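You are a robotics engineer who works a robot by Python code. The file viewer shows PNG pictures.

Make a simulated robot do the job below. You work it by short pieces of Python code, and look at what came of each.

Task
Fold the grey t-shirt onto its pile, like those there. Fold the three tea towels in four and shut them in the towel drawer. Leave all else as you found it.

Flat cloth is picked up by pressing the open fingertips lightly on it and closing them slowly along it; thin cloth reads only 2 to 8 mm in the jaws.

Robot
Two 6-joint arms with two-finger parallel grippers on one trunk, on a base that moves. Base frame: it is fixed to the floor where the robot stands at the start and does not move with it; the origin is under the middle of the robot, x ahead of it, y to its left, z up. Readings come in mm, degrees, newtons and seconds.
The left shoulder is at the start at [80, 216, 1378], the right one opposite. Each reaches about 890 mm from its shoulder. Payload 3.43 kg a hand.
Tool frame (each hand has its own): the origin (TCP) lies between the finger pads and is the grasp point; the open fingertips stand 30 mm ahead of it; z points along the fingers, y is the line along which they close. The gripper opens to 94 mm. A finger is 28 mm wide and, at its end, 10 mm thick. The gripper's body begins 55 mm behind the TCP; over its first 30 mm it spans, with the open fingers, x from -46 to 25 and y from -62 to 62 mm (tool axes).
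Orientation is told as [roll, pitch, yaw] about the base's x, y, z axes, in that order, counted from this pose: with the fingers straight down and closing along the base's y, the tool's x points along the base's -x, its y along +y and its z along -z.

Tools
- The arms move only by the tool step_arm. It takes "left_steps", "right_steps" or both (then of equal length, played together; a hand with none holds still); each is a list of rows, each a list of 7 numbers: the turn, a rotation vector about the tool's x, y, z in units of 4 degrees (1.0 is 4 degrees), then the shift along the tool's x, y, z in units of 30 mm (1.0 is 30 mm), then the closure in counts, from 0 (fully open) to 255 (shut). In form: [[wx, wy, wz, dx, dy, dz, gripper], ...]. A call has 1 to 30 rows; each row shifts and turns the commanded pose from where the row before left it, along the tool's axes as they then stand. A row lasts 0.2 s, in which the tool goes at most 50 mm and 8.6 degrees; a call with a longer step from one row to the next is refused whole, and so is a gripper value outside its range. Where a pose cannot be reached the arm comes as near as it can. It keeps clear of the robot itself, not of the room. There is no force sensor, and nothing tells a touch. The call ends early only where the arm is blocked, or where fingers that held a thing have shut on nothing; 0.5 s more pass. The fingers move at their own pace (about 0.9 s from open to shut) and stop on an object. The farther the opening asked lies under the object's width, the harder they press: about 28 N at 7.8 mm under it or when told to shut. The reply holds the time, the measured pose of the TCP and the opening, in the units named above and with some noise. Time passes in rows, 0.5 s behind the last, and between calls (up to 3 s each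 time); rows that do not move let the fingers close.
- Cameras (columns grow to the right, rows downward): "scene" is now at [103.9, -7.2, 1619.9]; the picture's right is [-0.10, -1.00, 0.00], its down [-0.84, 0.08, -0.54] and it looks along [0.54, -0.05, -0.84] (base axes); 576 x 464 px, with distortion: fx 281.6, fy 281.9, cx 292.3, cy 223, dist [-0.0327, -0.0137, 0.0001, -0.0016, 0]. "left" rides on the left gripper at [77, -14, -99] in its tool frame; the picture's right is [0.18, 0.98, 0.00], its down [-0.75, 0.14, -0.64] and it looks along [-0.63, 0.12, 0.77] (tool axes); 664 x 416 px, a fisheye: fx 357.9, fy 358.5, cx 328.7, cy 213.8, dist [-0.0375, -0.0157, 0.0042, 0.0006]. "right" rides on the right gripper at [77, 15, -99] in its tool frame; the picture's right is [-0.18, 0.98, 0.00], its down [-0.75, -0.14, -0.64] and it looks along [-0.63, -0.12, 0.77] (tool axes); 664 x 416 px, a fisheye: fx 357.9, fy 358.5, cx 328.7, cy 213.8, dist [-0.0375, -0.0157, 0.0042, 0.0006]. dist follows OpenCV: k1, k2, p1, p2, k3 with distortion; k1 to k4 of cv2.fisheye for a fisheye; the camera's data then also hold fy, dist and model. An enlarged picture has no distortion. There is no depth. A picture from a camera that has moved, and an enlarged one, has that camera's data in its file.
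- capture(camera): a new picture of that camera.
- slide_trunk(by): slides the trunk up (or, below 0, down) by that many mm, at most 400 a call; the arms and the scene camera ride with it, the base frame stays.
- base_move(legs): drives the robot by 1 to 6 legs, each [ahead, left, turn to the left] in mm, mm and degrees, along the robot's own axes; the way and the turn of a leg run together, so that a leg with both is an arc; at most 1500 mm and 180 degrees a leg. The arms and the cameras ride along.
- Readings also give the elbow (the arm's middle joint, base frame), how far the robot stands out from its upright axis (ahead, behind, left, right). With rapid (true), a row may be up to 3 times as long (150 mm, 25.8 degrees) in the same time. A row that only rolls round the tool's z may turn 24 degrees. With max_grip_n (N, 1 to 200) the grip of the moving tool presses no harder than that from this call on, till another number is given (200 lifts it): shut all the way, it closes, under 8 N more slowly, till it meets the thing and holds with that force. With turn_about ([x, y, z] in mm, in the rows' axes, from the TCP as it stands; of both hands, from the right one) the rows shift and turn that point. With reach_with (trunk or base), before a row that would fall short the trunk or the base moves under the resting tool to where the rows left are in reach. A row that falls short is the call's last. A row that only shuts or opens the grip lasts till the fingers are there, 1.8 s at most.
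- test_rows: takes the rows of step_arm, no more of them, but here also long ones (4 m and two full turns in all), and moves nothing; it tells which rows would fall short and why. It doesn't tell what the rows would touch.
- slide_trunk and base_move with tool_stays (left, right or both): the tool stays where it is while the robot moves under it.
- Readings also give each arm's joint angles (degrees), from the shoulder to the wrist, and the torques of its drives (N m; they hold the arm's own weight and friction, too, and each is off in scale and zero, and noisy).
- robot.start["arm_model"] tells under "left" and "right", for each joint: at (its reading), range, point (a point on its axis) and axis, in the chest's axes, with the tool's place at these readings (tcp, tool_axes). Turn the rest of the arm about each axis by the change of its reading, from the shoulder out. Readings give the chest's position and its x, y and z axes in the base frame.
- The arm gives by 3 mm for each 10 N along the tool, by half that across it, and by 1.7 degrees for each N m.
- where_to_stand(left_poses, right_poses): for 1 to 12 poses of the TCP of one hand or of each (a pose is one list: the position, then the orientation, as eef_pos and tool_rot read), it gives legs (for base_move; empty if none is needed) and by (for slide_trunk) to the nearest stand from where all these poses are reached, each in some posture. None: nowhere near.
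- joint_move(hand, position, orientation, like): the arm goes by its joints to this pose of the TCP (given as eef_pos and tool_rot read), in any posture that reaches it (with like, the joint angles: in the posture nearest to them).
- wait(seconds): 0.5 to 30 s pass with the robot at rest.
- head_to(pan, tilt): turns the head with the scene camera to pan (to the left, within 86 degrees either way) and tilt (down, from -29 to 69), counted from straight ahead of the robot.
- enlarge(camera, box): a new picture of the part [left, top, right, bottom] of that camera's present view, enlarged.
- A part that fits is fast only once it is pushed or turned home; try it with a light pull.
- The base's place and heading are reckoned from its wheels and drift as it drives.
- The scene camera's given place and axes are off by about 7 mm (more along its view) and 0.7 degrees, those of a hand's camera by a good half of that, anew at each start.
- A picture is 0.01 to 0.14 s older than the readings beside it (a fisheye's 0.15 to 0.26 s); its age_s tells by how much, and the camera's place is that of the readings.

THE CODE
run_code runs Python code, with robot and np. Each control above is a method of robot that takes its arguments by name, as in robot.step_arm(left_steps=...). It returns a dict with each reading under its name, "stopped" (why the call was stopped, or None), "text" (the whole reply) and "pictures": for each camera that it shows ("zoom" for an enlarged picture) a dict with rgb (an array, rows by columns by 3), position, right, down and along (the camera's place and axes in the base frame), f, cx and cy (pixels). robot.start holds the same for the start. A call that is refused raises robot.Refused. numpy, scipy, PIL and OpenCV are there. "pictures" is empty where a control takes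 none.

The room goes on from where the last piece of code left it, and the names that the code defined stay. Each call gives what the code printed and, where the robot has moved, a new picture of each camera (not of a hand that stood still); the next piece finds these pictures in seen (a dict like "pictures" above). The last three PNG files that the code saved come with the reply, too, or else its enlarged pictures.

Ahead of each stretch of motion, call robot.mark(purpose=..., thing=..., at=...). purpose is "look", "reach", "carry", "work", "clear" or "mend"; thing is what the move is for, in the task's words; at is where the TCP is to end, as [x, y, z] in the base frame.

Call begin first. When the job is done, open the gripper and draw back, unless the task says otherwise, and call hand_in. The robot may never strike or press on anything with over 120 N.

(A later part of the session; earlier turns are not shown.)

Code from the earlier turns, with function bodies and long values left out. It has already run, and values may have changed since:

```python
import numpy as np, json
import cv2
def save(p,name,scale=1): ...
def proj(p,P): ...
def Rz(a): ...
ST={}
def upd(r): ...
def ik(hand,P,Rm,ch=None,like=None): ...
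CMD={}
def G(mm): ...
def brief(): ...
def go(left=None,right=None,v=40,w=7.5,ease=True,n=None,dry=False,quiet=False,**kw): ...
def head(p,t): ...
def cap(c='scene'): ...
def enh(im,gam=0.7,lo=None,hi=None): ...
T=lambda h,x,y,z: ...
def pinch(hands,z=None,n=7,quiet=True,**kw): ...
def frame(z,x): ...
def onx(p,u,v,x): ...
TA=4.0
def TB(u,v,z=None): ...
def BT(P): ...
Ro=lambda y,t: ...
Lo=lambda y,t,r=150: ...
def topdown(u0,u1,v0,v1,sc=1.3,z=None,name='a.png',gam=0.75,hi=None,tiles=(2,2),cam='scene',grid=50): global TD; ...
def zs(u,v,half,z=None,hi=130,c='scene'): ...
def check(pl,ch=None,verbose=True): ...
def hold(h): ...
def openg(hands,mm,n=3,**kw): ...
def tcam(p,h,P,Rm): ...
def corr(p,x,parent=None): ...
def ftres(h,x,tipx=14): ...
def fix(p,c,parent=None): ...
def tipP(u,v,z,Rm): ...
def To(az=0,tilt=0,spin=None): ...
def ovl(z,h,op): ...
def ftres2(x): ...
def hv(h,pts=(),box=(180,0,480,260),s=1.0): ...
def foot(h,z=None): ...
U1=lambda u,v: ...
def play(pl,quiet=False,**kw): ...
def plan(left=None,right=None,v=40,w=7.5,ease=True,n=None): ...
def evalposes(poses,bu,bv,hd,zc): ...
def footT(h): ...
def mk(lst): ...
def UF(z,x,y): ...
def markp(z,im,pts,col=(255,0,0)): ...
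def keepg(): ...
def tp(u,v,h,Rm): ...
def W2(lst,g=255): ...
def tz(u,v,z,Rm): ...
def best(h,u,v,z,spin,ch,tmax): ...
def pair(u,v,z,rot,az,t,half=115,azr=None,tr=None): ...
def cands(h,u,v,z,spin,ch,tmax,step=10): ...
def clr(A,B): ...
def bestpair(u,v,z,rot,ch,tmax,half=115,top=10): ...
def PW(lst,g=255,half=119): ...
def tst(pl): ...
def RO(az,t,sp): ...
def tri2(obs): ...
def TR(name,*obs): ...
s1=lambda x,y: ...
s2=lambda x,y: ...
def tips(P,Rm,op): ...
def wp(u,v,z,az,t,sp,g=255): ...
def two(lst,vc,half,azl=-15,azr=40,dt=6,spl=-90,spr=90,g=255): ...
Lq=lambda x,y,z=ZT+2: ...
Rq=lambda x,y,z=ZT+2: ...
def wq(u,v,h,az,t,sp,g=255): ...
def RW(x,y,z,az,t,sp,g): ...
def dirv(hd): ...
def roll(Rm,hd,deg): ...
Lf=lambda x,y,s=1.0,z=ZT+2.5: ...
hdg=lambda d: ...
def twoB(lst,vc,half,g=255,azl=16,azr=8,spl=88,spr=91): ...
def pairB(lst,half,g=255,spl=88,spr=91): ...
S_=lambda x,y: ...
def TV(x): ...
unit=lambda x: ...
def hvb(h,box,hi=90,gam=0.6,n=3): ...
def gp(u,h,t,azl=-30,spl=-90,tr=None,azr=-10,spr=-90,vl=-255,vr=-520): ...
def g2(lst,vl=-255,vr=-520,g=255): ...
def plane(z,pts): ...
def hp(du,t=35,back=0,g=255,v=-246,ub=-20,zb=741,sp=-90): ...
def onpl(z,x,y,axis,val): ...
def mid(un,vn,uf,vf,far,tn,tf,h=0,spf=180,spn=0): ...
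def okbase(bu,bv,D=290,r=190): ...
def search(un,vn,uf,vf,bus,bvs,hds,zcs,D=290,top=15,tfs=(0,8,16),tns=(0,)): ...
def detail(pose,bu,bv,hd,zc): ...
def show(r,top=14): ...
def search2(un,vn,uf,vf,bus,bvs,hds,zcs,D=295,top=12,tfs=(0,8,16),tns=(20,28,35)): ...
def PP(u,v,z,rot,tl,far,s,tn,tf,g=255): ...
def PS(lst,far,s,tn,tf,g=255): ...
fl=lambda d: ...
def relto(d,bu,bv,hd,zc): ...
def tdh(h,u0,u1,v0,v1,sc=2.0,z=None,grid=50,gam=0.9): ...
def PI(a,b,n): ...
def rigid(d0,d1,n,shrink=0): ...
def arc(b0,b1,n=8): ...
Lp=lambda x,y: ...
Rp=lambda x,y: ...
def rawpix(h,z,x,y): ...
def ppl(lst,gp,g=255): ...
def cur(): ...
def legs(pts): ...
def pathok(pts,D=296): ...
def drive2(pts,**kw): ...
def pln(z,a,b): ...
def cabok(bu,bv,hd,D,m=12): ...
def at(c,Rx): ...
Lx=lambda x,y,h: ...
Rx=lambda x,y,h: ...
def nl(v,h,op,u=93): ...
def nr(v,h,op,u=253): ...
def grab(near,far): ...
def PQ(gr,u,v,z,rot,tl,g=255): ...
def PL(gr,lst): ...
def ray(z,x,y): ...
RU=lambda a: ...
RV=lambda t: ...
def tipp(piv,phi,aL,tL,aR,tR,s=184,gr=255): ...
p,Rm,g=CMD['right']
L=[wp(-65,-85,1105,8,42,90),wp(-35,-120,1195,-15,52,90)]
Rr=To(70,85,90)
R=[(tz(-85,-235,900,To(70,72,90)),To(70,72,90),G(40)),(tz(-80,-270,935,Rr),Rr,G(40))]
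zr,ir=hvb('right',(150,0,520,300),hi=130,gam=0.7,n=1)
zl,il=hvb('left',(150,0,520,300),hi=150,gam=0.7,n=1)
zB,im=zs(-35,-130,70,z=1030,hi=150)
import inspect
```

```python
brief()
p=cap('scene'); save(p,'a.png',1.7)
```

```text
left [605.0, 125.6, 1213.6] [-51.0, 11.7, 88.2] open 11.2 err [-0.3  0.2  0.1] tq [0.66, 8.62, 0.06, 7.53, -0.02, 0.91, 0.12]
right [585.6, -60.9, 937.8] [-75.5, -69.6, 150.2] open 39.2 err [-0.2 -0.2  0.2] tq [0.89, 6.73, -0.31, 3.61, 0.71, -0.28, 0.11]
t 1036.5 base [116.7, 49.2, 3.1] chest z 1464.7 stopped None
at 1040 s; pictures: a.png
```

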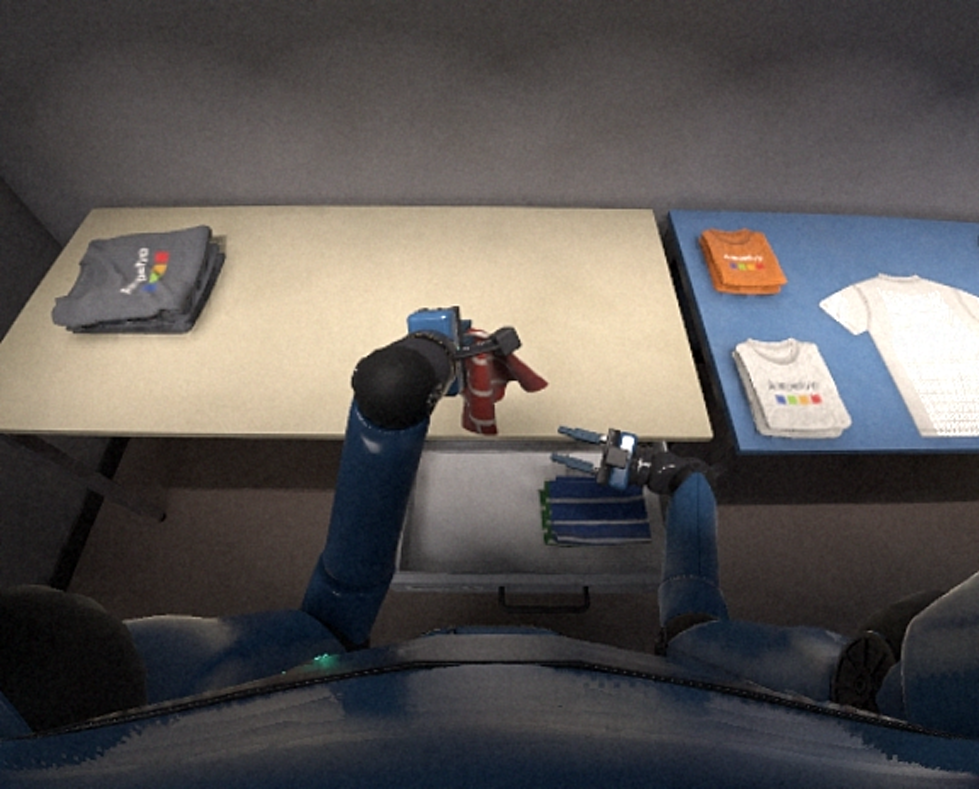

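```python
zl,il=hvb('left',(150,0,520,300),hi=140,gam=0.65)
zr,ir=hvb('right',(150,0,520,300),hi=140,gam=0.65)
print(il.shape, ir.shape)
save(np.hstack([il,ir]),'a.png')
zB,ib=zs(-35,-130,45,z=1020,hi=150)
print(ib.shape)
save(ib,'b.png',1.7)
pr=cap('right'); save(enh(pr['rgb'],0.65,0,160)[::-1,::-1],'c.png',1.6)
```

```text
(664, 664, 3) (664, 664, 3)
(461, 576, 3)
at 1040 s; pictures: a.png, b.png, c.png
```

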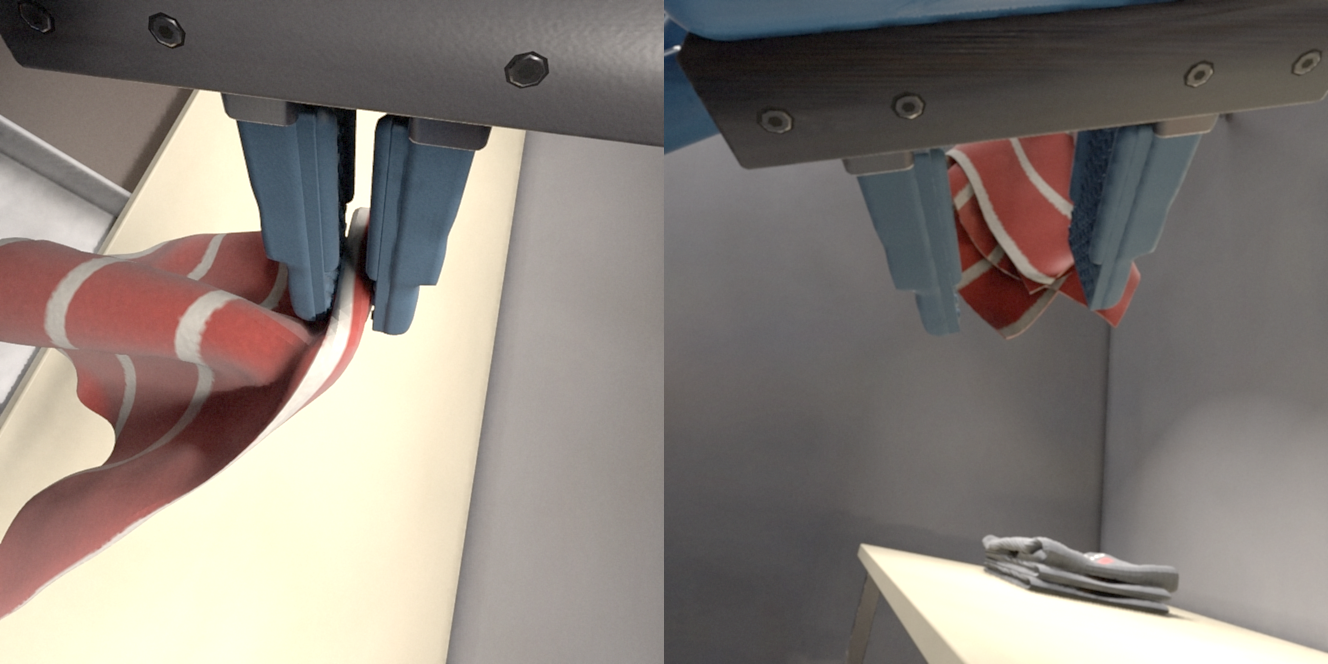

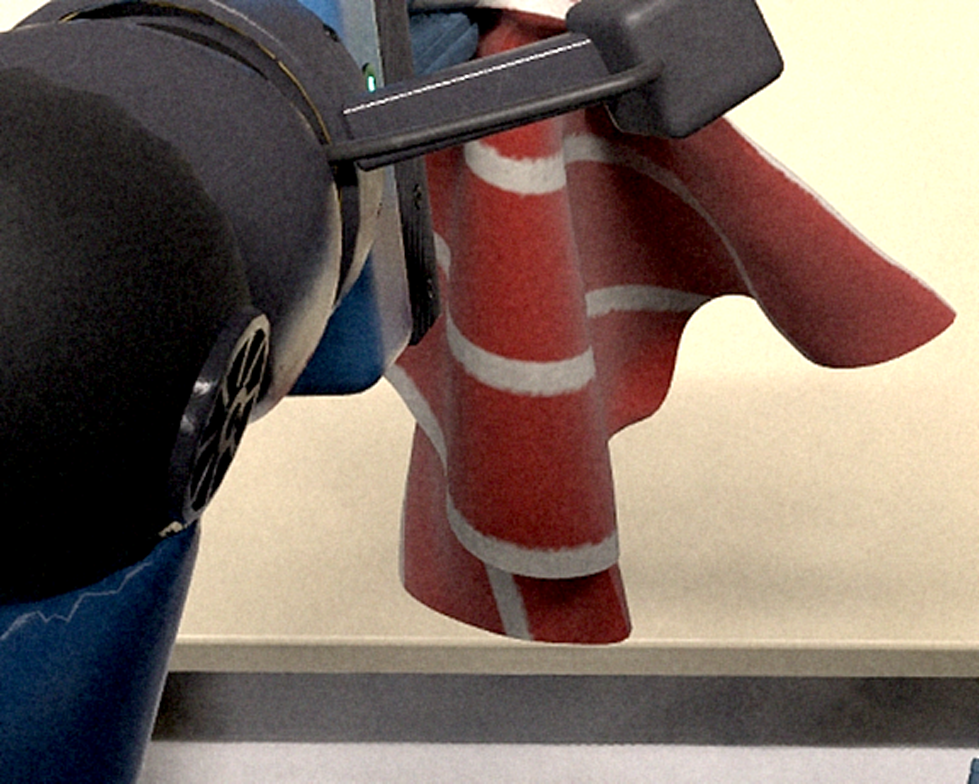

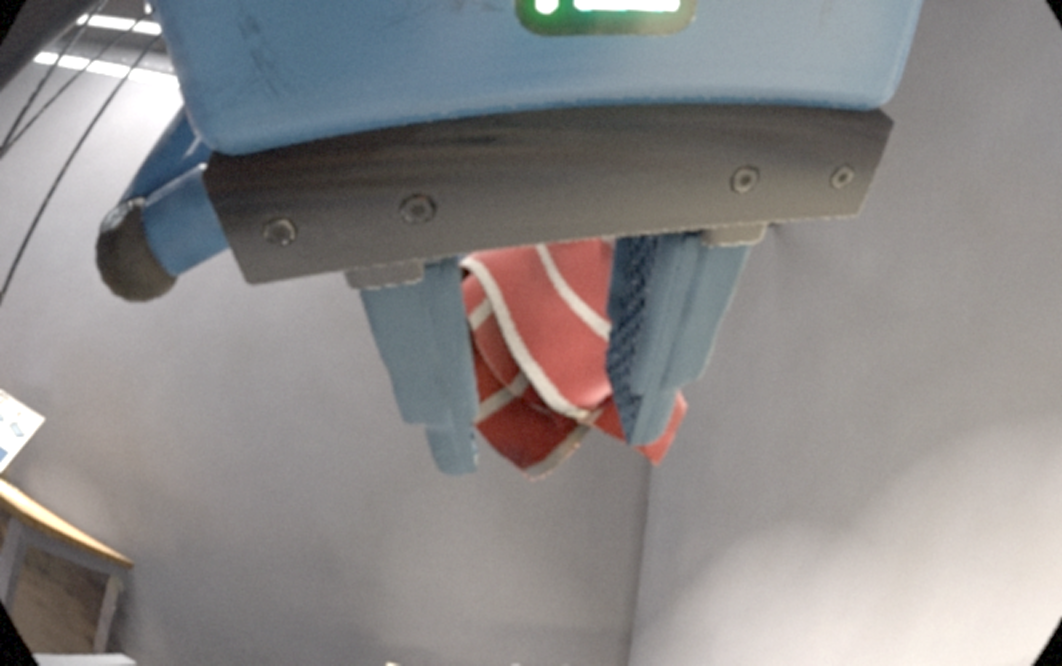

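```python
zr,ir=hvb('right',(225,100,385,260),hi=120,gam=0.6,n=5)
save(ir,'a.png',1.5)
print(ST['right_eef_pos'], BT(np.array(zr['position'])), BT(T('right',0,0,30)))
print(ST['left_joints'] if 'left_joints' in ST else [k for k in ST])
```

```text
[585.6, -60.9, 937.8] [-118.1509899  -404.09938579  868.88678982] [ -80.12302883 -270.26665795  935.18173588]
['stopped', 'clock', 'left_eef_pos', 'left_tool_rot', 'left_opening', 'left_joint angles', 'left_joint torques', 'left_elbow', 'right_eef_pos', 'right_tool_rot', 'right_opening', 'right_joint angles', 'right_joint torques', 'right_elbow', 'trunk travel left (down, up)', 'robot x, y, heading', 'stands out', 'chest position', 'chest axes', 'head pan, tilt', 'arm_model', "left joints allow a turn about the tool's z of", "right joints allow a turn about the tool's z of", 'right hand out of reach, approached as far as the arm can', 'left hand out of reach, approached as far as the arm can', 'stopped in row 5 (left hand)']
at 1040 s; pictures: a.png
```

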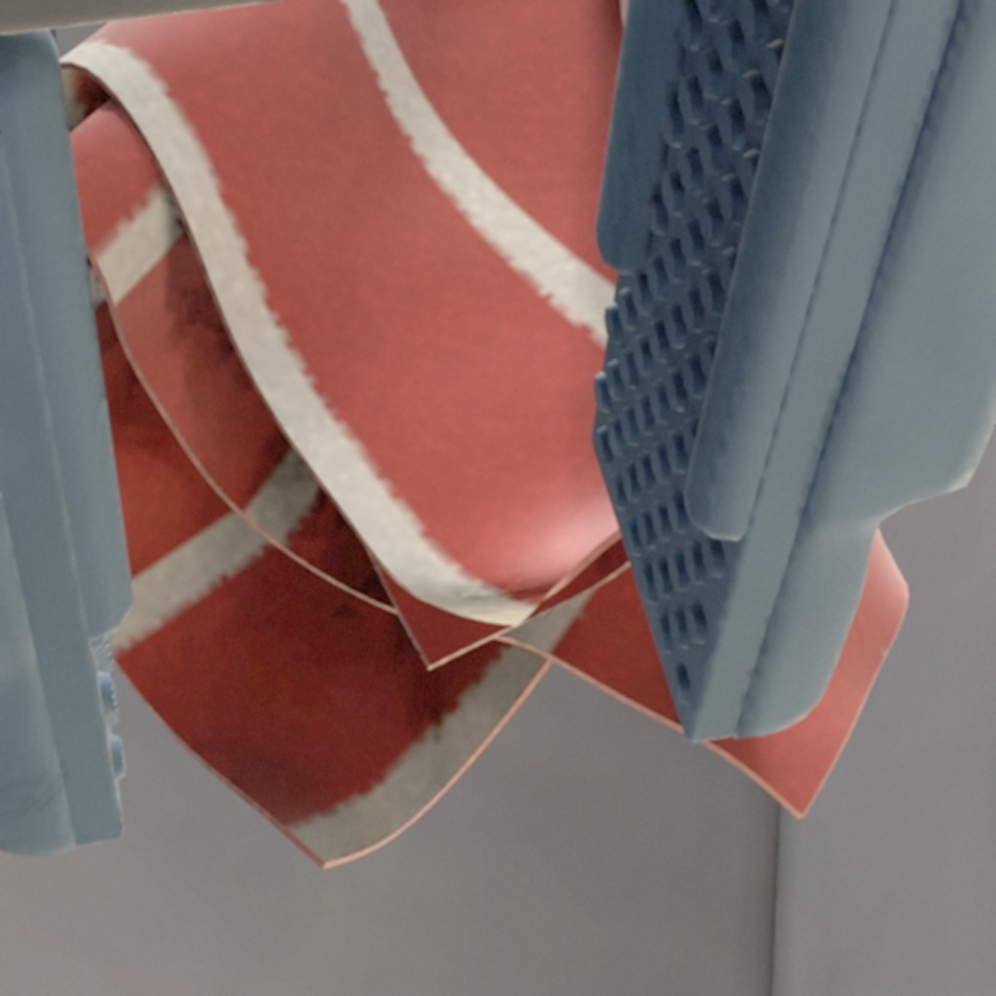

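```python
zR1=zr
cor={'A':(325,865),'B':(530,622),'C':(430,666),'D':(803,817)}
rays={k:ray(zR1,*UF(zR1,x/1.5,y/1.5)) for k,(x,y) in cor.items()}
pl_=cap('left'); ps_=cap('scene')
im=cv2.resize(enh(pl_['rgb'],0.65,0,170),None,fx=2,fy=2,interpolation=cv2.INTER_CUBIC)
zB,ib=zs(-35,-130,45,z=1020,hi=150); ib=cv2.resize(ib,None,fx=1.7,fy=1.7,interpolation=cv2.INTER_CUBIC)
col={'A':(255,0,0),'B':(0,200,0),'C':(0,0,255),'D':(255,0,255)}
for k,(o,d) in rays.items():
    for s in range(220,381,20):
        P=o+d*s
        u,v=proj(pl_,P)[0]; cv2.circle(im,(int(u*2),int(v*2)),2,col[k],-1)
        u,v=proj(zB,P)[0]; cv2.circle(ib,(int(u*1.7),int(v*1.7)),3,col[k],-1); 
        if s%40==0: cv2.putText(ib,str(s),(int(u*1.7),int(v*1.7)-5),0,0.4,col[k],1)
    print(k,[BT(o+d*s).round() for s in(240,280,320,360)])
save(im[::-1,::-1],'a.png'); save(ib,'b.png')
```

```text
A [array([ -57., -185.,  946.]), array([ -47., -149.,  959.]), array([ -37., -112.,  972.]), array([-26., -76., 985.])]
B [array([ -43., -202.,  974.]), array([ -30., -168.,  991.]), array([ -18., -135., 1009.]), array([  -5., -101., 1027.])]
C [array([ -52., -196.,  968.]), array([ -41., -161.,  985.]), array([ -30., -127., 1001.]), array([ -18.,  -92., 1018.])]
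D [array([ -11., -209.,  958.]), array([   7., -176.,  973.]), array([  25., -143.,  987.]), array([  42., -111., 1002.])]
at 1040 s; pictures: a.png, b.png
```

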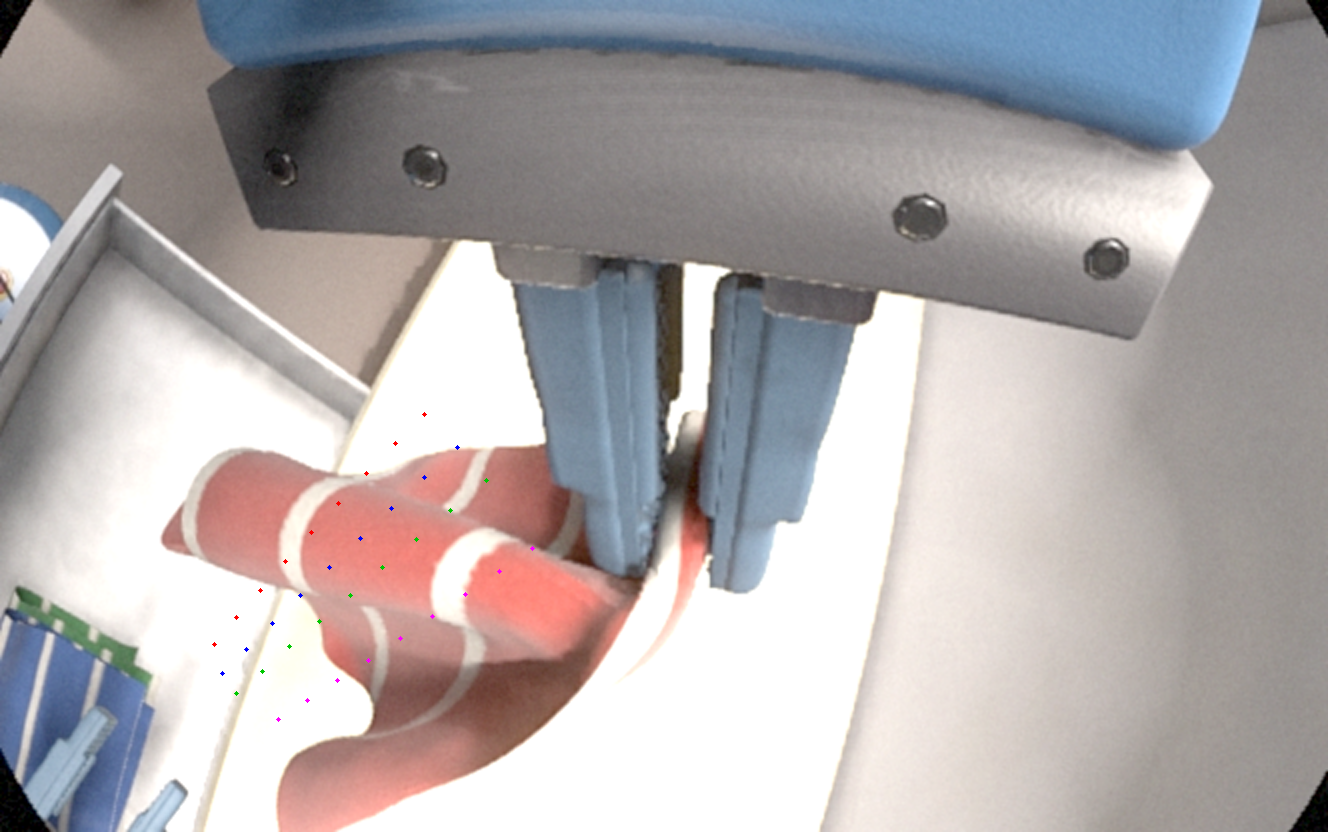

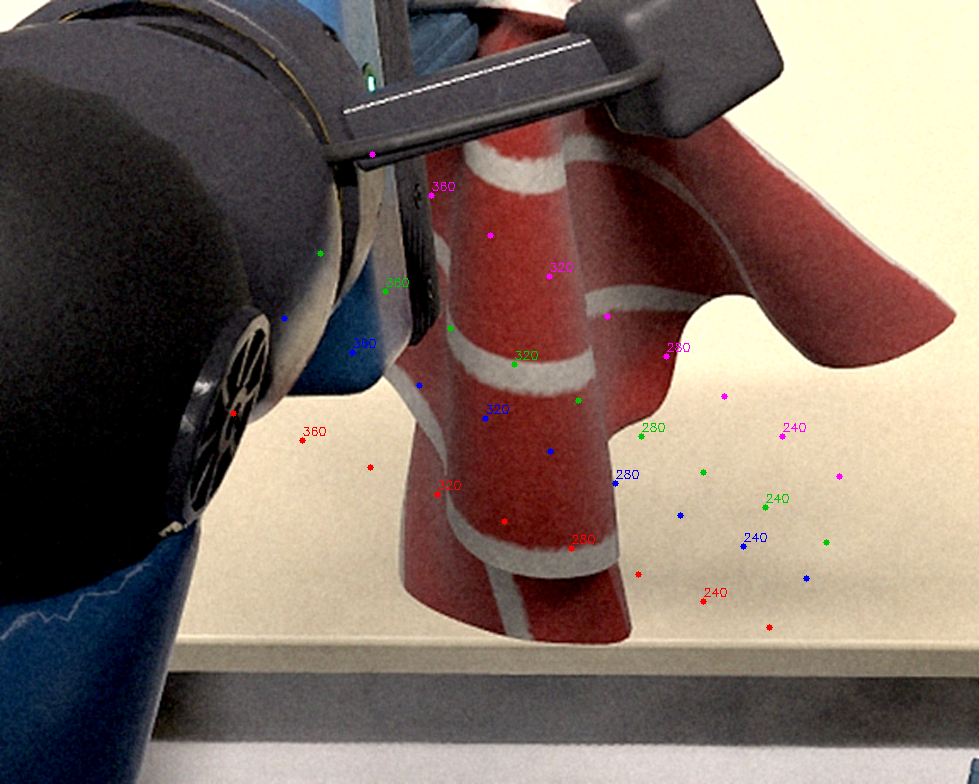

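```python
print(robot.start['arm_model']['right']['range'])
ch=(np.array(ST['chest position']),np.array(ST['chest axes']).T)
for z in (975,1080):
  print('z',z)
  for az in (0,20,45,70,90):
    row=[]
    for t in (90,105,120,135):
        for dsp in (0,180):
            Rm=To(az,t,az+dsp); P=tz(-39,-120,z,Rm)
            q,m=ik('right',P,Rm,ch); row.append(f"t{t}/{'below' if dsp==0 else 'above'}:{m:.0f}")
    print(az,row)
```

```text
[[-107.0, 107.0], [-66.0, 124.0], [0.0, 0.0], [2.0, 147.0], [-164.0, 164.0], [-115.0, 115.0], [-172.0, 172.0]]
z 975
0 ['t90/below:49', 't90/above:49', 't105/below:22', 't105/above:22', 't120/below:-6', 't120/above:-6', 't135/below:-34', 't135/above:-34']
20 ['t90/below:57', 't90/above:34', 't105/below:33', 't105/above:9', 't120/below:3', 't120/above:-1', 't135/below:-27', 't135/above:-27']
45 ['t90/below:58', 't90/above:45', 't105/below:31', 't105/above:17', 't120/below:1', 't120/above:1', 't135/below:-28', 't135/above:-28']
70 ['t90/below:40', 't90/above:40', 't105/below:14', 't105/above:14', 't120/below:-13', 't120/above:-13', 't135/below:-39', 't135/above:-39']
90 ['t90/below:15', 't90/above:15', 't105/below:-8', 't105/above:-8', 't120/below:-32', 't120/above:-32', 't135/below:-53', 't135/above:-53']
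z 1080
0 ['t90/below:48', 't90/above:48', 't105/below:49', 't105/above:49', 't120/below:38', 't120/above:28', 't135/below:11', 't135/above:11']
20 ['t90/below:41', 't90/above:41', 't105/below:55', 't105/above:22', 't120/below:49', 't120/above:3', 't135/below:19', 't135/above:-5']
45 ['t90/below:42', 't90/above:42', 't105/below:56', 't105/above:32', 't120/below:47', 't120/above:10', 't135/below:18', 't135/above:-0']
70 ['t90/below:50', 't90/above:50', 't105/below:48', 't105/above:48', 't120/below:31', 't120/above:31', 't135/below:5', 't135/above:5']
90 ['t90/below:27', 't90/above:27', 't105/below:25', 't105/above:25', 't120/below:10', 't120/above:10', 't135/below:-11', 't135/above:-11']
at 1040 s; pictures: none, as the robot has not moved
```

```python
Rl=To(-15,52,90)
for u in(-35,0,30):
    print(u,[(z,round(ik('left',tz(u,-120,z,Rl),Rl,ch)[1])) for z in(1195,1220,1245,1270,1295)])
for t in (60,70):
  Rl=To(-15,t,90)
  print(t,[(z,round(ik('left',tz(-35,-120,z,Rl),Rl,ch)[1])) for z in(1195,1220,1245,1270,1295)])
for u in(-39,-5,25):
  for z in(975,1000,1025,1050):
    row=[]
    for az in (10,30):
      for t in (110,120,130):
        Rm=To(az,t,az); row.append(f"az{az}t{t}:{ik('right',tz(u,-120,z,Rm),Rm,ch)[1]:.0f}")
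    print(u,z,row)
```

```text
-35 [(1195, 8), (1220, 6), (1245, 5), (1270, 4), (1295, 1)]
0 [(1195, 13), (1220, 12), (1245, 10), (1270, 10), (1295, 5)]
30 [(1195, 18), (1220, 17), (1245, 16), (1270, 12), (1295, 8)]
60 [(1195, 7), (1220, 5), (1245, 3), (1270, 2), (1295, 1)]
70 [(1195, 8), (1220, 6), (1245, 3), (1270, 1), (1295, -1)]
-39 975 ['az10t110:19', 'az10t120:-1', 'az10t130:-20', 'az30t110:24', 'az30t120:4', 'az30t130:-16']
-39 1000 ['az10t110:30', 'az10t120:10', 'az10t130:-9', 'az30t110:36', 'az30t120:15', 'az30t130:-5']
-39 1025 ['az10t110:41', 'az10t120:21', 'az10t130:2', 'az30t110:47', 'az30t120:26', 'az30t130:6']
-39 1050 ['az10t110:52', 'az10t120:32', 'az10t130:12', 'az30t110:58', 'az30t120:37', 'az30t130:17']
-5 975 ['az10t110:13', 'az10t120:-7', 'az10t130:-27', 'az30t110:18', 'az30t120:-3', 'az30t130:-23']
-5 1000 ['az10t110:24', 'az10t120:4', 'az10t130:-16', 'az30t110:28', 'az30t120:8', 'az30t130:-12']
-5 1025 ['az10t110:34', 'az10t120:15', 'az10t130:-5', 'az30t110:39', 'az30t120:19', 'az30t130:-2']
-5 1050 ['az10t110:45', 'az10t120:25', 'az10t130:6', 'az30t110:50', 'az30t120:30', 'az30t130:9']
25 975 ['az10t110:7', 'az10t120:-13', 'az10t130:-33', 'az30t110:11', 'az30t120:-9', 'az30t130:-30']
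25 1000 ['az10t110:18', 'az10t120:-2', 'az10t130:-22', 'az30t110:22', 'az30t120:1', 'az30t130:-19']
25 1025 ['az10t110:28', 'az10t120:8', 'az10t130:-12', 'az30t110:32', 'az30t120:12', 'az30t130:-9']
25 1050 ['az10t110:38', 'az10t120:19', 'az10t130:-1', 'az30t110:43', 'az30t120:22', 'az30t130:2']
at 1040 s; pictures: none, as the robot has not moved
```

```python
pL0=np.array(ST['left_eef_pos'])
robot.mark(purpose='reach',thing='red tea towel corner',at=list(map(float,wp(-88,-142,990,20,120,20)[0])))
L1=wp(-25,-120,1255,-15,52,90); R1=wp(-88,-142,990,20,120,20,G(30))
go(left=[L1],right=[R1],dry=True)
```

```text
left rows 10 margin 5.9 at 9 [ -26   15    0  141   -9 -104  110] jump 1
right rows 10 margin -15.1 at 7 [-29  -6   0  59 179 -63 175] jump 349
arm-arm clearance 191 at 9
left arm-table 421 at 9 hand body-table 999 at None
right arm-table 170 at 0 hand body-table 999 at None
at 1040 s; pictures: none, as the robot has not moved
```

```python
qn=ST['right_joint angles']
for az in (0,20,35,50,65):
  for t in (105,120):
    for dsp in (0,180):
        Rm=To(az,t,az+dsp); P=tz(-29,-120,1030,Rm)
        q,m=ik('right',P,Rm,ch,like=qn); q2,m2=ik('right',P,Rm,ch)
        print(az,t,dsp,np.round(q).astype(int),round(m),'|',np.round(q2).astype(int),round(m2))
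```

```text
0 105 0 [-50   1   0  71  59  59 -58] 44 | [-50   1   0  71  59  59 -58] 44
0 105 180 [ -50    1    0   71 -121  -59  -58] 43 | [ -50    1    0   71 -121  -59  -58] 43
0 120 0 [-47  10   0  47  40  77 -39] 16 | [-47  10   0  47  40  77 -39] 16
0 120 180 [ -47   10    0   47 -140  -77  -39] 16 | [ -47   10    0   47 -140  -77  -39] 16
20 105 0 [-38  -6   0  79  29  37 -28] 55 | [-38  -6   0  79  29  37 -28] 55
20 105 180 [ -38   -6    0   79 -151  -37  -28] 13 | [ -38   -6    0   79 -151  -37  -28] 13
20 120 0 [-37   3   0  57  16  62 -16] 25 | [-37   3   0  57  16  62 -16] 25
20 120 180 [ -37    3    0   57 -164  -62  -16] 0 | [ -37    3    0   57 -164  -62  -16] 0
35 105 0 [ -26   -7    0   79  163  -34 -164] 1 | [-26  -7   0  79 -17  34  16] 56
35 105 180 [ -26   -7    0   79  -17   34 -164] 8 | [-26  -7   0  79 163 -34  16] 1
35 120 0 [ -27    2    0   57  171  -61 -171] -7 | [-27   2   0  57  -9  61   9] 26
35 120 180 [-27   2   0  57 171 -61   9] -7 | [-27   2   0  57 171 -61   9] -7
50 105 0 [ -16   -3    0   76  131  -48 -132] 33 | [-16  -3   0  76 -49  48  48] 51
50 105 180 [-16  -3   0  76 131 -48  48] 33 | [-16  -3   0  76 131 -48  48] 33
50 120 0 [ -18    6    0   53  150  -69 -150] 14 | [-18   6   0  53 -30  69  30] 21
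50 120 180 [-18   6   0  53 150 -69  30] 14 | [-18   6   0  53 150 -69  30] 14
65 105 0 [  -9    4    0   68  117  -66 -119] 39 | [  -9    4    0   68  117  -66 -119] 39
65 105 180 [ -9   4   0  68 117 -66  61] 39 | [ -9   4   0  68 117 -66  61] 39
65 120 0 [ -12   14    0   42  135  -82 -137] 12 | [-12  14   0  42 -45  82  43] 12
65 120 180 [-12  14   0  42 135 -82  43] 12 | [-12  14   0  42 135 -82  43] 12
at 1040 s; pictures: none, as the robot has not moved
```

```python
ql=ST['left_joint angles']
for u,v in((-25,-120),(0,-80),(0,-40)):
  for d in(0,20,35,50):
    Rl=To(-15+d,52,90+d); q,m=ik('left',tz(u,v,1255,Rl),Rl,ch,like=ql); print(u,v,d,np.round(q).astype(int),round(m))
```

```text
-25 -120 0 [ -26   15    0  141   -9 -104  110] 6
-25 -120 20 [ -36   18    0  136  -34 -107  123] 8
-25 -120 35 [ -41   22    0  128  -48 -111  133] 4
-25 -120 50 [ -44   27    0  119  -59 -115  143] 0
0 -80 0 [ -17   16    0  140   -2 -103  106] 7
0 -80 20 [ -28   18    0  136  -27 -105  120] 10
0 -80 35 [ -34   21    0  129  -43 -108  130] 7
0 -80 50 [ -37   26    0  121  -55 -113  140] 2
0 -40 0 [  -9   15    0  141    4 -104  103] 6
0 -40 20 [ -21   16    0  139  -22 -105  117] 8
0 -40 35 [ -28   19    0  133  -39 -108  126] 7
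0 -40 50 [ -32   23    0  125  -52 -112  136] 3
at 1040 s; pictures: none, as the robot has not moved
```

```python
L1=wp(-15,-110,1250,20,52,125); R1=wp(-66,-156,985,50,115,50,G(32))
go(left=[L1],right=[R1],dry=True,v=25,w=4.5)
```

```text
left rows 10 margin 5.9 at 9 [ -39   21    0  128  -46 -109  133] jump 5
right rows 10 margin 20.9 at 9 [ -12    0    0   54  143  -71 -148] jump 8
arm-arm clearance 219 at 9
left arm-table 424 at 9 hand body-table 999 at None
right arm-table 161 at 4 hand body-table 999 at None
at 1040 s; pictures: none, as the robot has not moved
```

```python
robot.mark(purpose='reach',thing='red tea towel corner',at=list(map(float,R1[0])))
go(left=[L1],right=[R1],v=25,w=4.0)
upd(robot.wait(seconds=1.0))
zr,ir=hvb('right',(150,0,520,300),hi=140,gam=0.65)
zl,il=hvb('left',(294,0,664,300),hi=140,gam=0.65)
save(np.hstack([il,ir]),'a.png')
zB,ib=zs(-25,-120,45,z=1060,hi=150); save(ib,'b.png',1.7)
```

```text
left rows 12 margin 5.9 at 11 [ -39   21    0  128  -46 -109  133] jump 4
right rows 12 margin 20.9 at 11 [ -12    0    0   54  143  -71 -148] jump 7
arm-arm clearance 219 at 11
left arm-table 424 at 11 hand body-table 999 at None
right arm-table 161 at 5 hand body-table 999 at None
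left [626.5, 123.4, 1268.6] [-51.1, 11.8, 123.3] open 11.2 err [0.4 0.8 0.1] tq [0.76, 12.74, 0.06, 6.38, -0.36, 0.82, 0.1]
right [584.3, 60.8, 972.4] [-179.9, -65.1, -126.4] open 33.3 err [0.2 0.  0.1] tq [0.92, 5.45, -0.35, 3.81, 0.3, -0.58, -0.04]
t 1042.4 base [116.7, 49.2, 3.1] chest z 1464.7 stopped None
at 1044 s; pictures: scene, right, left, a.png, b.png
```

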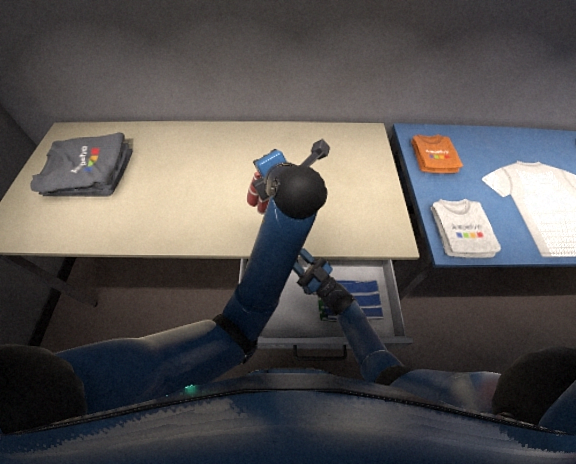

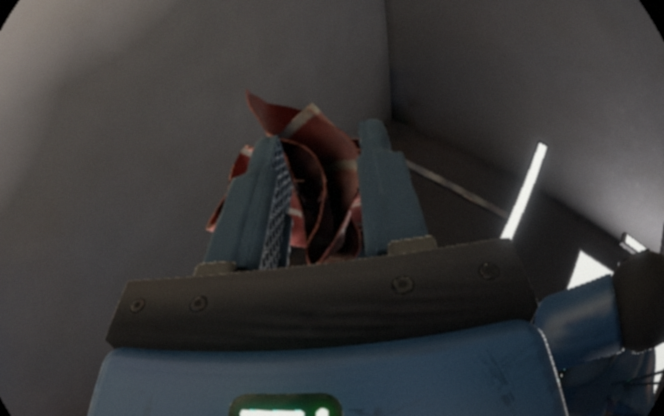

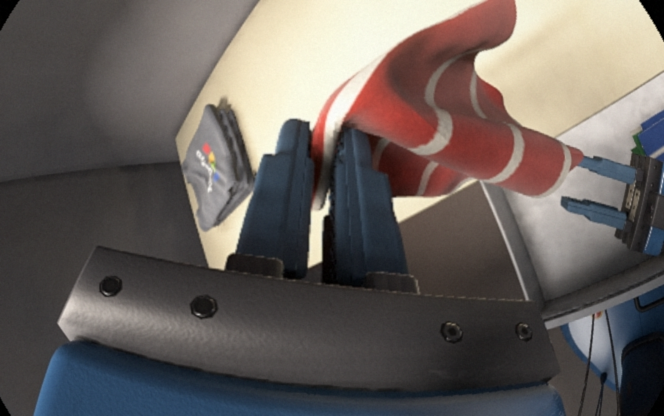

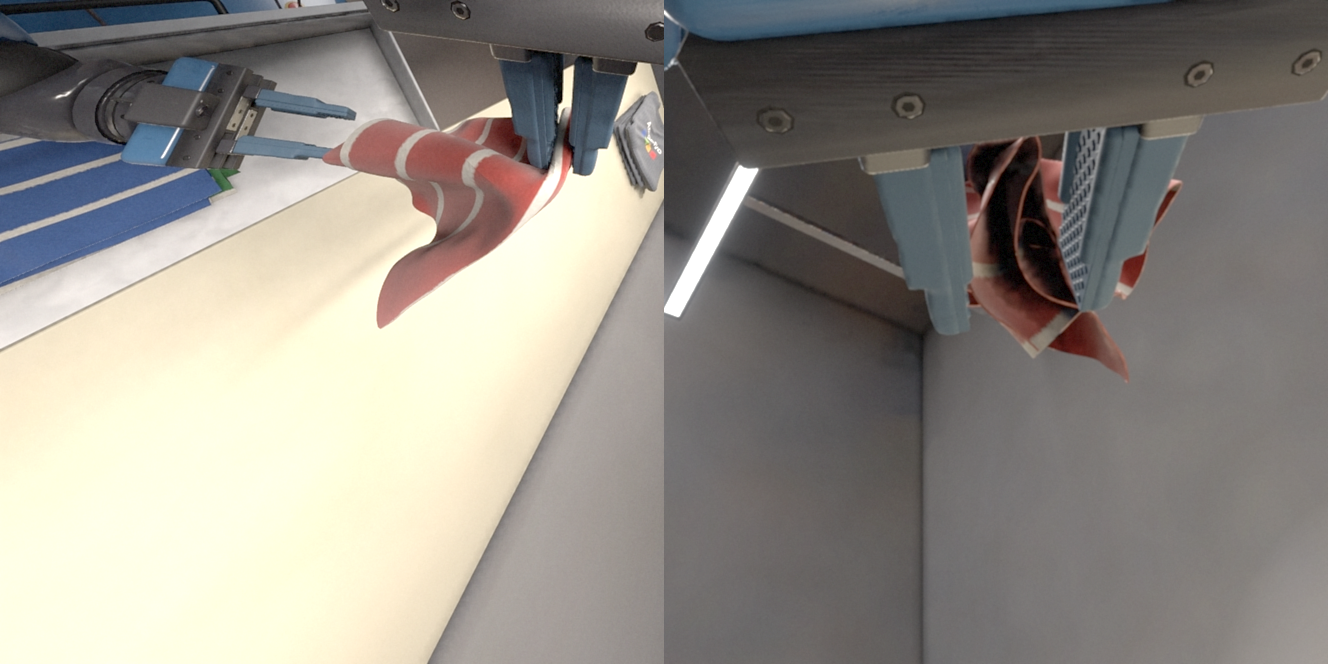

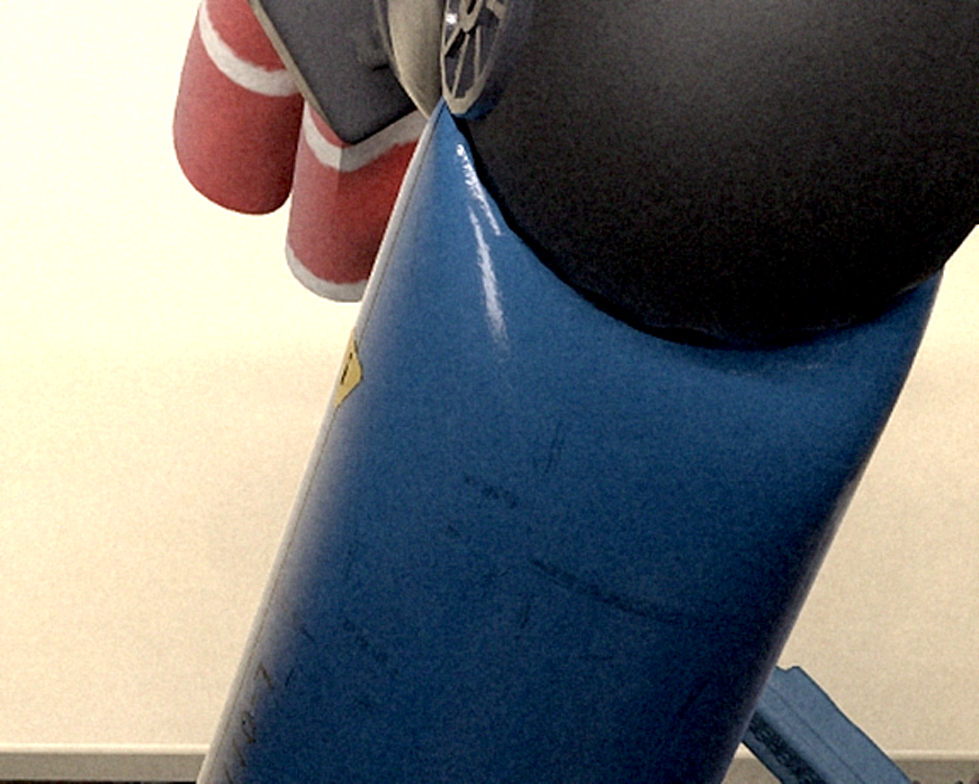

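```python
def xf(z,M,p0,p1):
    q=dict(z); q['position']=p1+M@(np.array(z['position'])-p0)
    for k in('right','down','along'): q[k]=M@np.array(z[k])
    return q
zR1m=xf(zR1,Rz(35),TB(-35,-120,1195),TB(-15,-110,1250))
zR2,ir=hvb('right',(225,70,385,230),hi=120,gam=0.55,n=5)
save(ir,'a.png',1.5)
A=TR('A',(zR1m,*UF(zR1,325/1.5,865/1.5)),Rp(1033,357))
D=TR('D',(zR1m,*UF(zR1,803/1.5,817/1.5)),Rp(1127,382))
S=TR('stripe2 on hem',(zR1m,*UF(zR1,115/1.5,655/1.5)),Rp(972,278))
print(np.linalg.norm(A-S), BT(A)-BT(S))
```

```text
A [ -16. -112. 1023.] [2.2 2.2]
D [  50. -113. 1035.] [0.6 0.6]
stripe2 on hem [ -52. -120. 1050.] [2.8 2.8]
45.716885060739266 [ 35.60515611   8.29540217 -27.44982224]
at 1044 s; pictures: a.png
```

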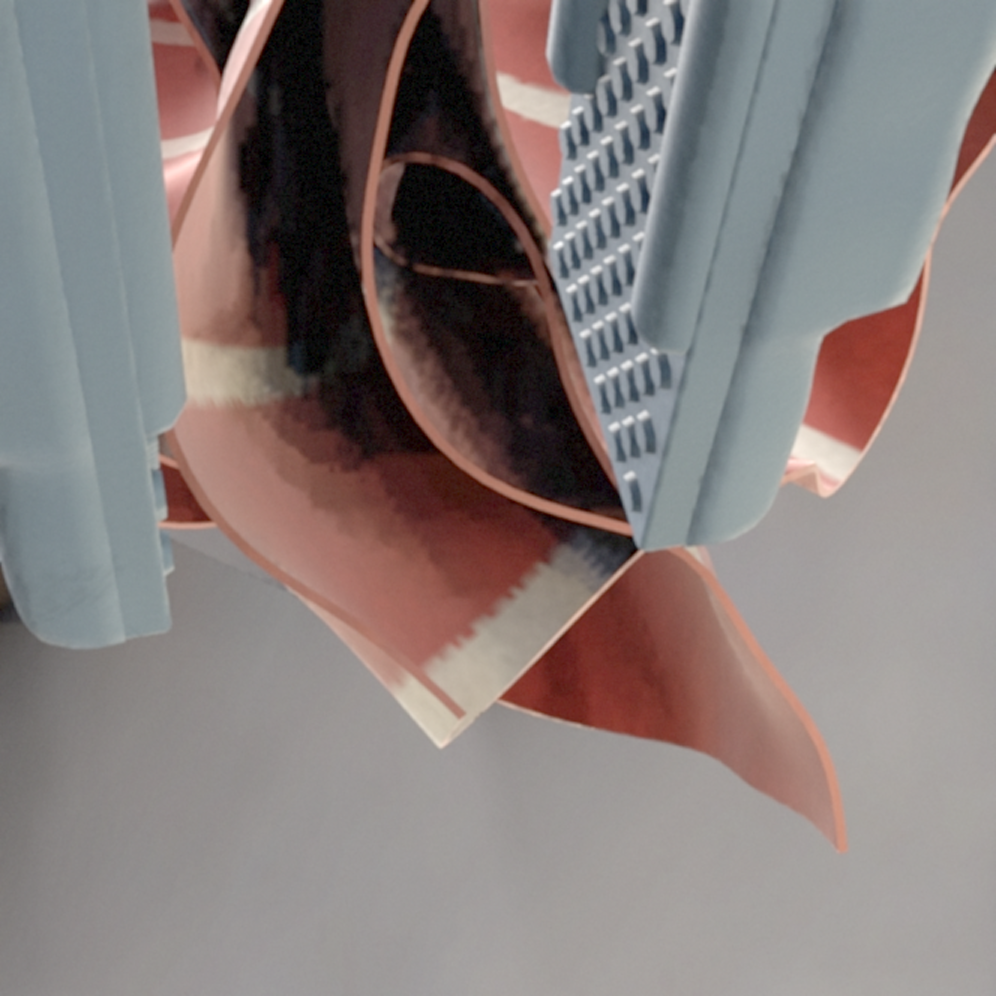

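```python
def plane_n(z,p,q):
    o,a=ray(z,*p); o,b=ray(z,*q); n=np.cross(a,b); return o,n/np.linalg.norm(n)
P1=lambda x,y:UF(zR1,x/1.5,y/1.5); P2=lambda x,y:UF(zR2,x/1.5,y/1.5)
A=TR('A',(zR1m,*P1(325,865)),(zR2,*P2(463,716)))
A2=TR('A2',(zR1m,*P1(325,865)),(zR2,*P2(442,745)))
S=TR('S',(zR1m,*P1(115,655)),(zR2,*P2(170,420)))
o1,n1=plane_n(zR1m,P1(420,810),P1(550,660)); o2,n2=plane_n(zR2,P2(480,712),P2(640,552))
dl=np.cross(n1,n2); dl/=np.linalg.norm(dl); dl*=np.sign(dl[2])
print('long',(Rz(-TA)@dl).round(2), 'angle between planes',np.degrees(np.arccos(abs(n1@n2))))
o,d=ray(zR2,*P2(640,552)); s=((o1-o)@n1)/(d@n1); Lg=o+d*s; print('long pt',BT(Lg).round(),np.linalg.norm(Lg-A))
ds=(S-A)/np.linalg.norm(S-A); print('short',(Rz(-TA)@ds).round(2),np.degrees(np.arccos(ds@dl)))
nn=np.cross(ds,dl); nn/=np.linalg.norm(nn); print('normal',(Rz(-TA)@nn).round(2))
Rr=CMD['right'][1]; print('in tool: A',(Rr.T@(A-CMD['right'][0])).round(),'short',(Rr.T@ds).round(2),'long',(Rr.T@dl).round(2),'n',(Rr.T@nn).round(2))
```

```text
A [ -16. -115. 1022.] [1.2 1.2]
A2 [ -16. -112. 1023.] [2.2 2.2]
S [ -53. -118. 1051.] [3.3 3.3]
long [ 0.62 -0.19  0.76] angle between planes 21.66179244981512
long pt [  22. -121. 1067.] 58.83386596191498
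short [-0.79 -0.06  0.61] 91.02450944410815
normal [0.07 0.98 0.19]
in tool: A [ -7. -12. 103.] short [-0.79  0.56 -0.25] long [-0.58 -0.6   0.55] n [0.16 0.58 0.8 ]
at 1044 s; pictures: none, as the robot has not moved
```

```python
ql=ST['left_joint angles']; qr=ST['right_joint angles']
res=[]
for zc in (1465,1505):
  chh=(TB(cur()[0],cur()[1],zc),ch[1])
  for u in(-15,25,60):
    for v in(-160,-110,-60):
      for z in (1225,1250,1275):
       for tl in (52,60):
        best=None
        for d in range(35,91,5):
            Rl=To(-15+d,tl,90+d); q,m=ik('left',tz(u,v,z,Rl),Rl,chh,like=ql)
            if m>=2: best=d
        if best is None: continue
        azm=None
        for az in range(60,9,-3):
            Rm=To(az,112,az); q,m=ik('right',tz(u+8,v,z-220,Rm),Rm,chh,like=qr)
            if m>=4 and q[5]<0: azm=az
        if azm is None: continue
        res.append((azm-(-4+best-35),zc,u,v,z,tl,best,azm))
for r in sorted(res)[:25]: print(r)
```

```text
(2, 1465, 60, -160, 1250, 60, 70, 33)
(3, 1505, 60, -110, 1275, 60, 75, 39)
(5, 1465, 60, -110, 1275, 60, 70, 36)
(6, 1465, 60, -60, 1250, 60, 75, 42)
(6, 1465, 60, -60, 1275, 60, 75, 42)
(7, 1465, 25, -160, 1250, 60, 65, 33)
(7, 1465, 60, -160, 1225, 52, 65, 33)
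(7, 1465, 60, -160, 1225, 60, 65, 33)
(7, 1465, 60, -160, 1275, 60, 65, 33)
(7, 1505, 60, -160, 1275, 52, 65, 33)
(7, 1505, 60, -160, 1275, 60, 65, 33)
(8, 1465, 25, -110, 1225, 60, 70, 39)
(8, 1465, 60, -110, 1225, 60, 70, 39)
(8, 1465, 60, -110, 1250, 60, 70, 39)
(8, 1505, 25, -110, 1275, 60, 70, 39)
(10, 1465, 25, -160, 1225, 60, 65, 36)
(10, 1505, -15, -160, 1225, 60, 65, 36)
(10, 1505, 25, -160, 1250, 60, 65, 36)
(10, 1505, 25, -160, 1275, 60, 65, 36)
(11, 1505, 25, -110, 1250, 60, 70, 42)
(12, 1465, 25, -160, 1275, 60, 60, 33)
(12, 1465, 60, -160, 1250, 52, 60, 33)
(13, 1465, 25, -110, 1250, 60, 65, 39)
(13, 1465, 25, -110, 1275, 60, 65, 39)
(13, 1465, 60, -110, 1225, 52, 65, 39)
at 1044 s; pictures: none, as the robot has not moved
```

```python
L2=wp(55,-160,1248,48,53,153)
M=Rz(28); p0=TB(-15,-110,1250); p1=TB(55,-160,1248)
Ap=p1+M@(A-p0); print(BT(Ap))
Rm=To(35,112,35)
print('n in tool',(Rm.T@(M@nn)).round(2),'short',(Rm.T@M@ds).round(2),'long',(Rm.T@M@dl).round(2))
R2=(Ap-Rm@np.array([-6,0,64.]),Rm,G(32))
go(left=[L2],right=[R2],dry=True,v=20,w=3.5)
```

```text
[  56.71797311 -165.24425802 1020.32691373]
n in tool [-0.11  0.96  0.24] short [-0.86  0.03 -0.51] long [-0.48 -0.26  0.84]
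left rows 10 margin 2.2 at 9 [ -41   41    0   89  -60 -113  162] jump 5
right rows 10 margin 10.1 at 9 [ -12    7    0   52  154  -58 -156] jump 2
arm-arm clearance 184 at 9
left arm-table 423 at 2 hand body-table 456 at 9
right arm-table 130 at 9 hand body-table 143 at 7
at 1044 s; pictures: none, as the robot has not moved
```

```python
robot.mark(purpose='reach',thing='red tea towel corner',at=list(map(float,R2[0])))
go(left=[L2],right=[R2],v=20,w=3.0)
upd(robot.wait(seconds=1.0))
zR3,ir=hvb('right',(225,70,405,250),hi=120,gam=0.55,n=5)
save(ir,'a.png',1.5)
zl,il=hvb('left',(364,0,664,300),hi=140,gam=0.65); save(il,'b.png',1.5)
u,v=proj(zR3,Ap)[0]; print('pred',np.array(UF(zR3,u,v))*1.5)
```

```text
left rows 11 margin 2.2 at 10 [ -41   41    0   89  -60 -113  162] jump 5
right rows 11 margin 10.1 at 10 [ -12    7    0   52  154  -58 -156] jump 1
arm-arm clearance 184 at 10
left arm-table 423 at 2 hand body-table 456 at 10
right arm-table 130 at 10 hand body-table 144 at 8
left [706.3, 69.3, 1266.2] [-51.9, 12.1, 151.1] open 11.2 err [0.  1.  0.1] tq [0.71, 19.3, 0.14, 7.71, -0.77, 0.46, 0.05]
right [678.8, 47.1, 991.2] [179.9, -67.8, -140.6] open 33.3 err [0.1 0.9 0.4] tq [1.46, 7.35, -0.36, 4.24, 0.17, -0.67, 0.11]
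t 1046.6 base [116.7, 49.2, 3.1] chest z 1464.7 stopped None
pred [432.78653807 602.73148847]
at 1048 s; pictures: scene, right, left, a.png, b.png
```

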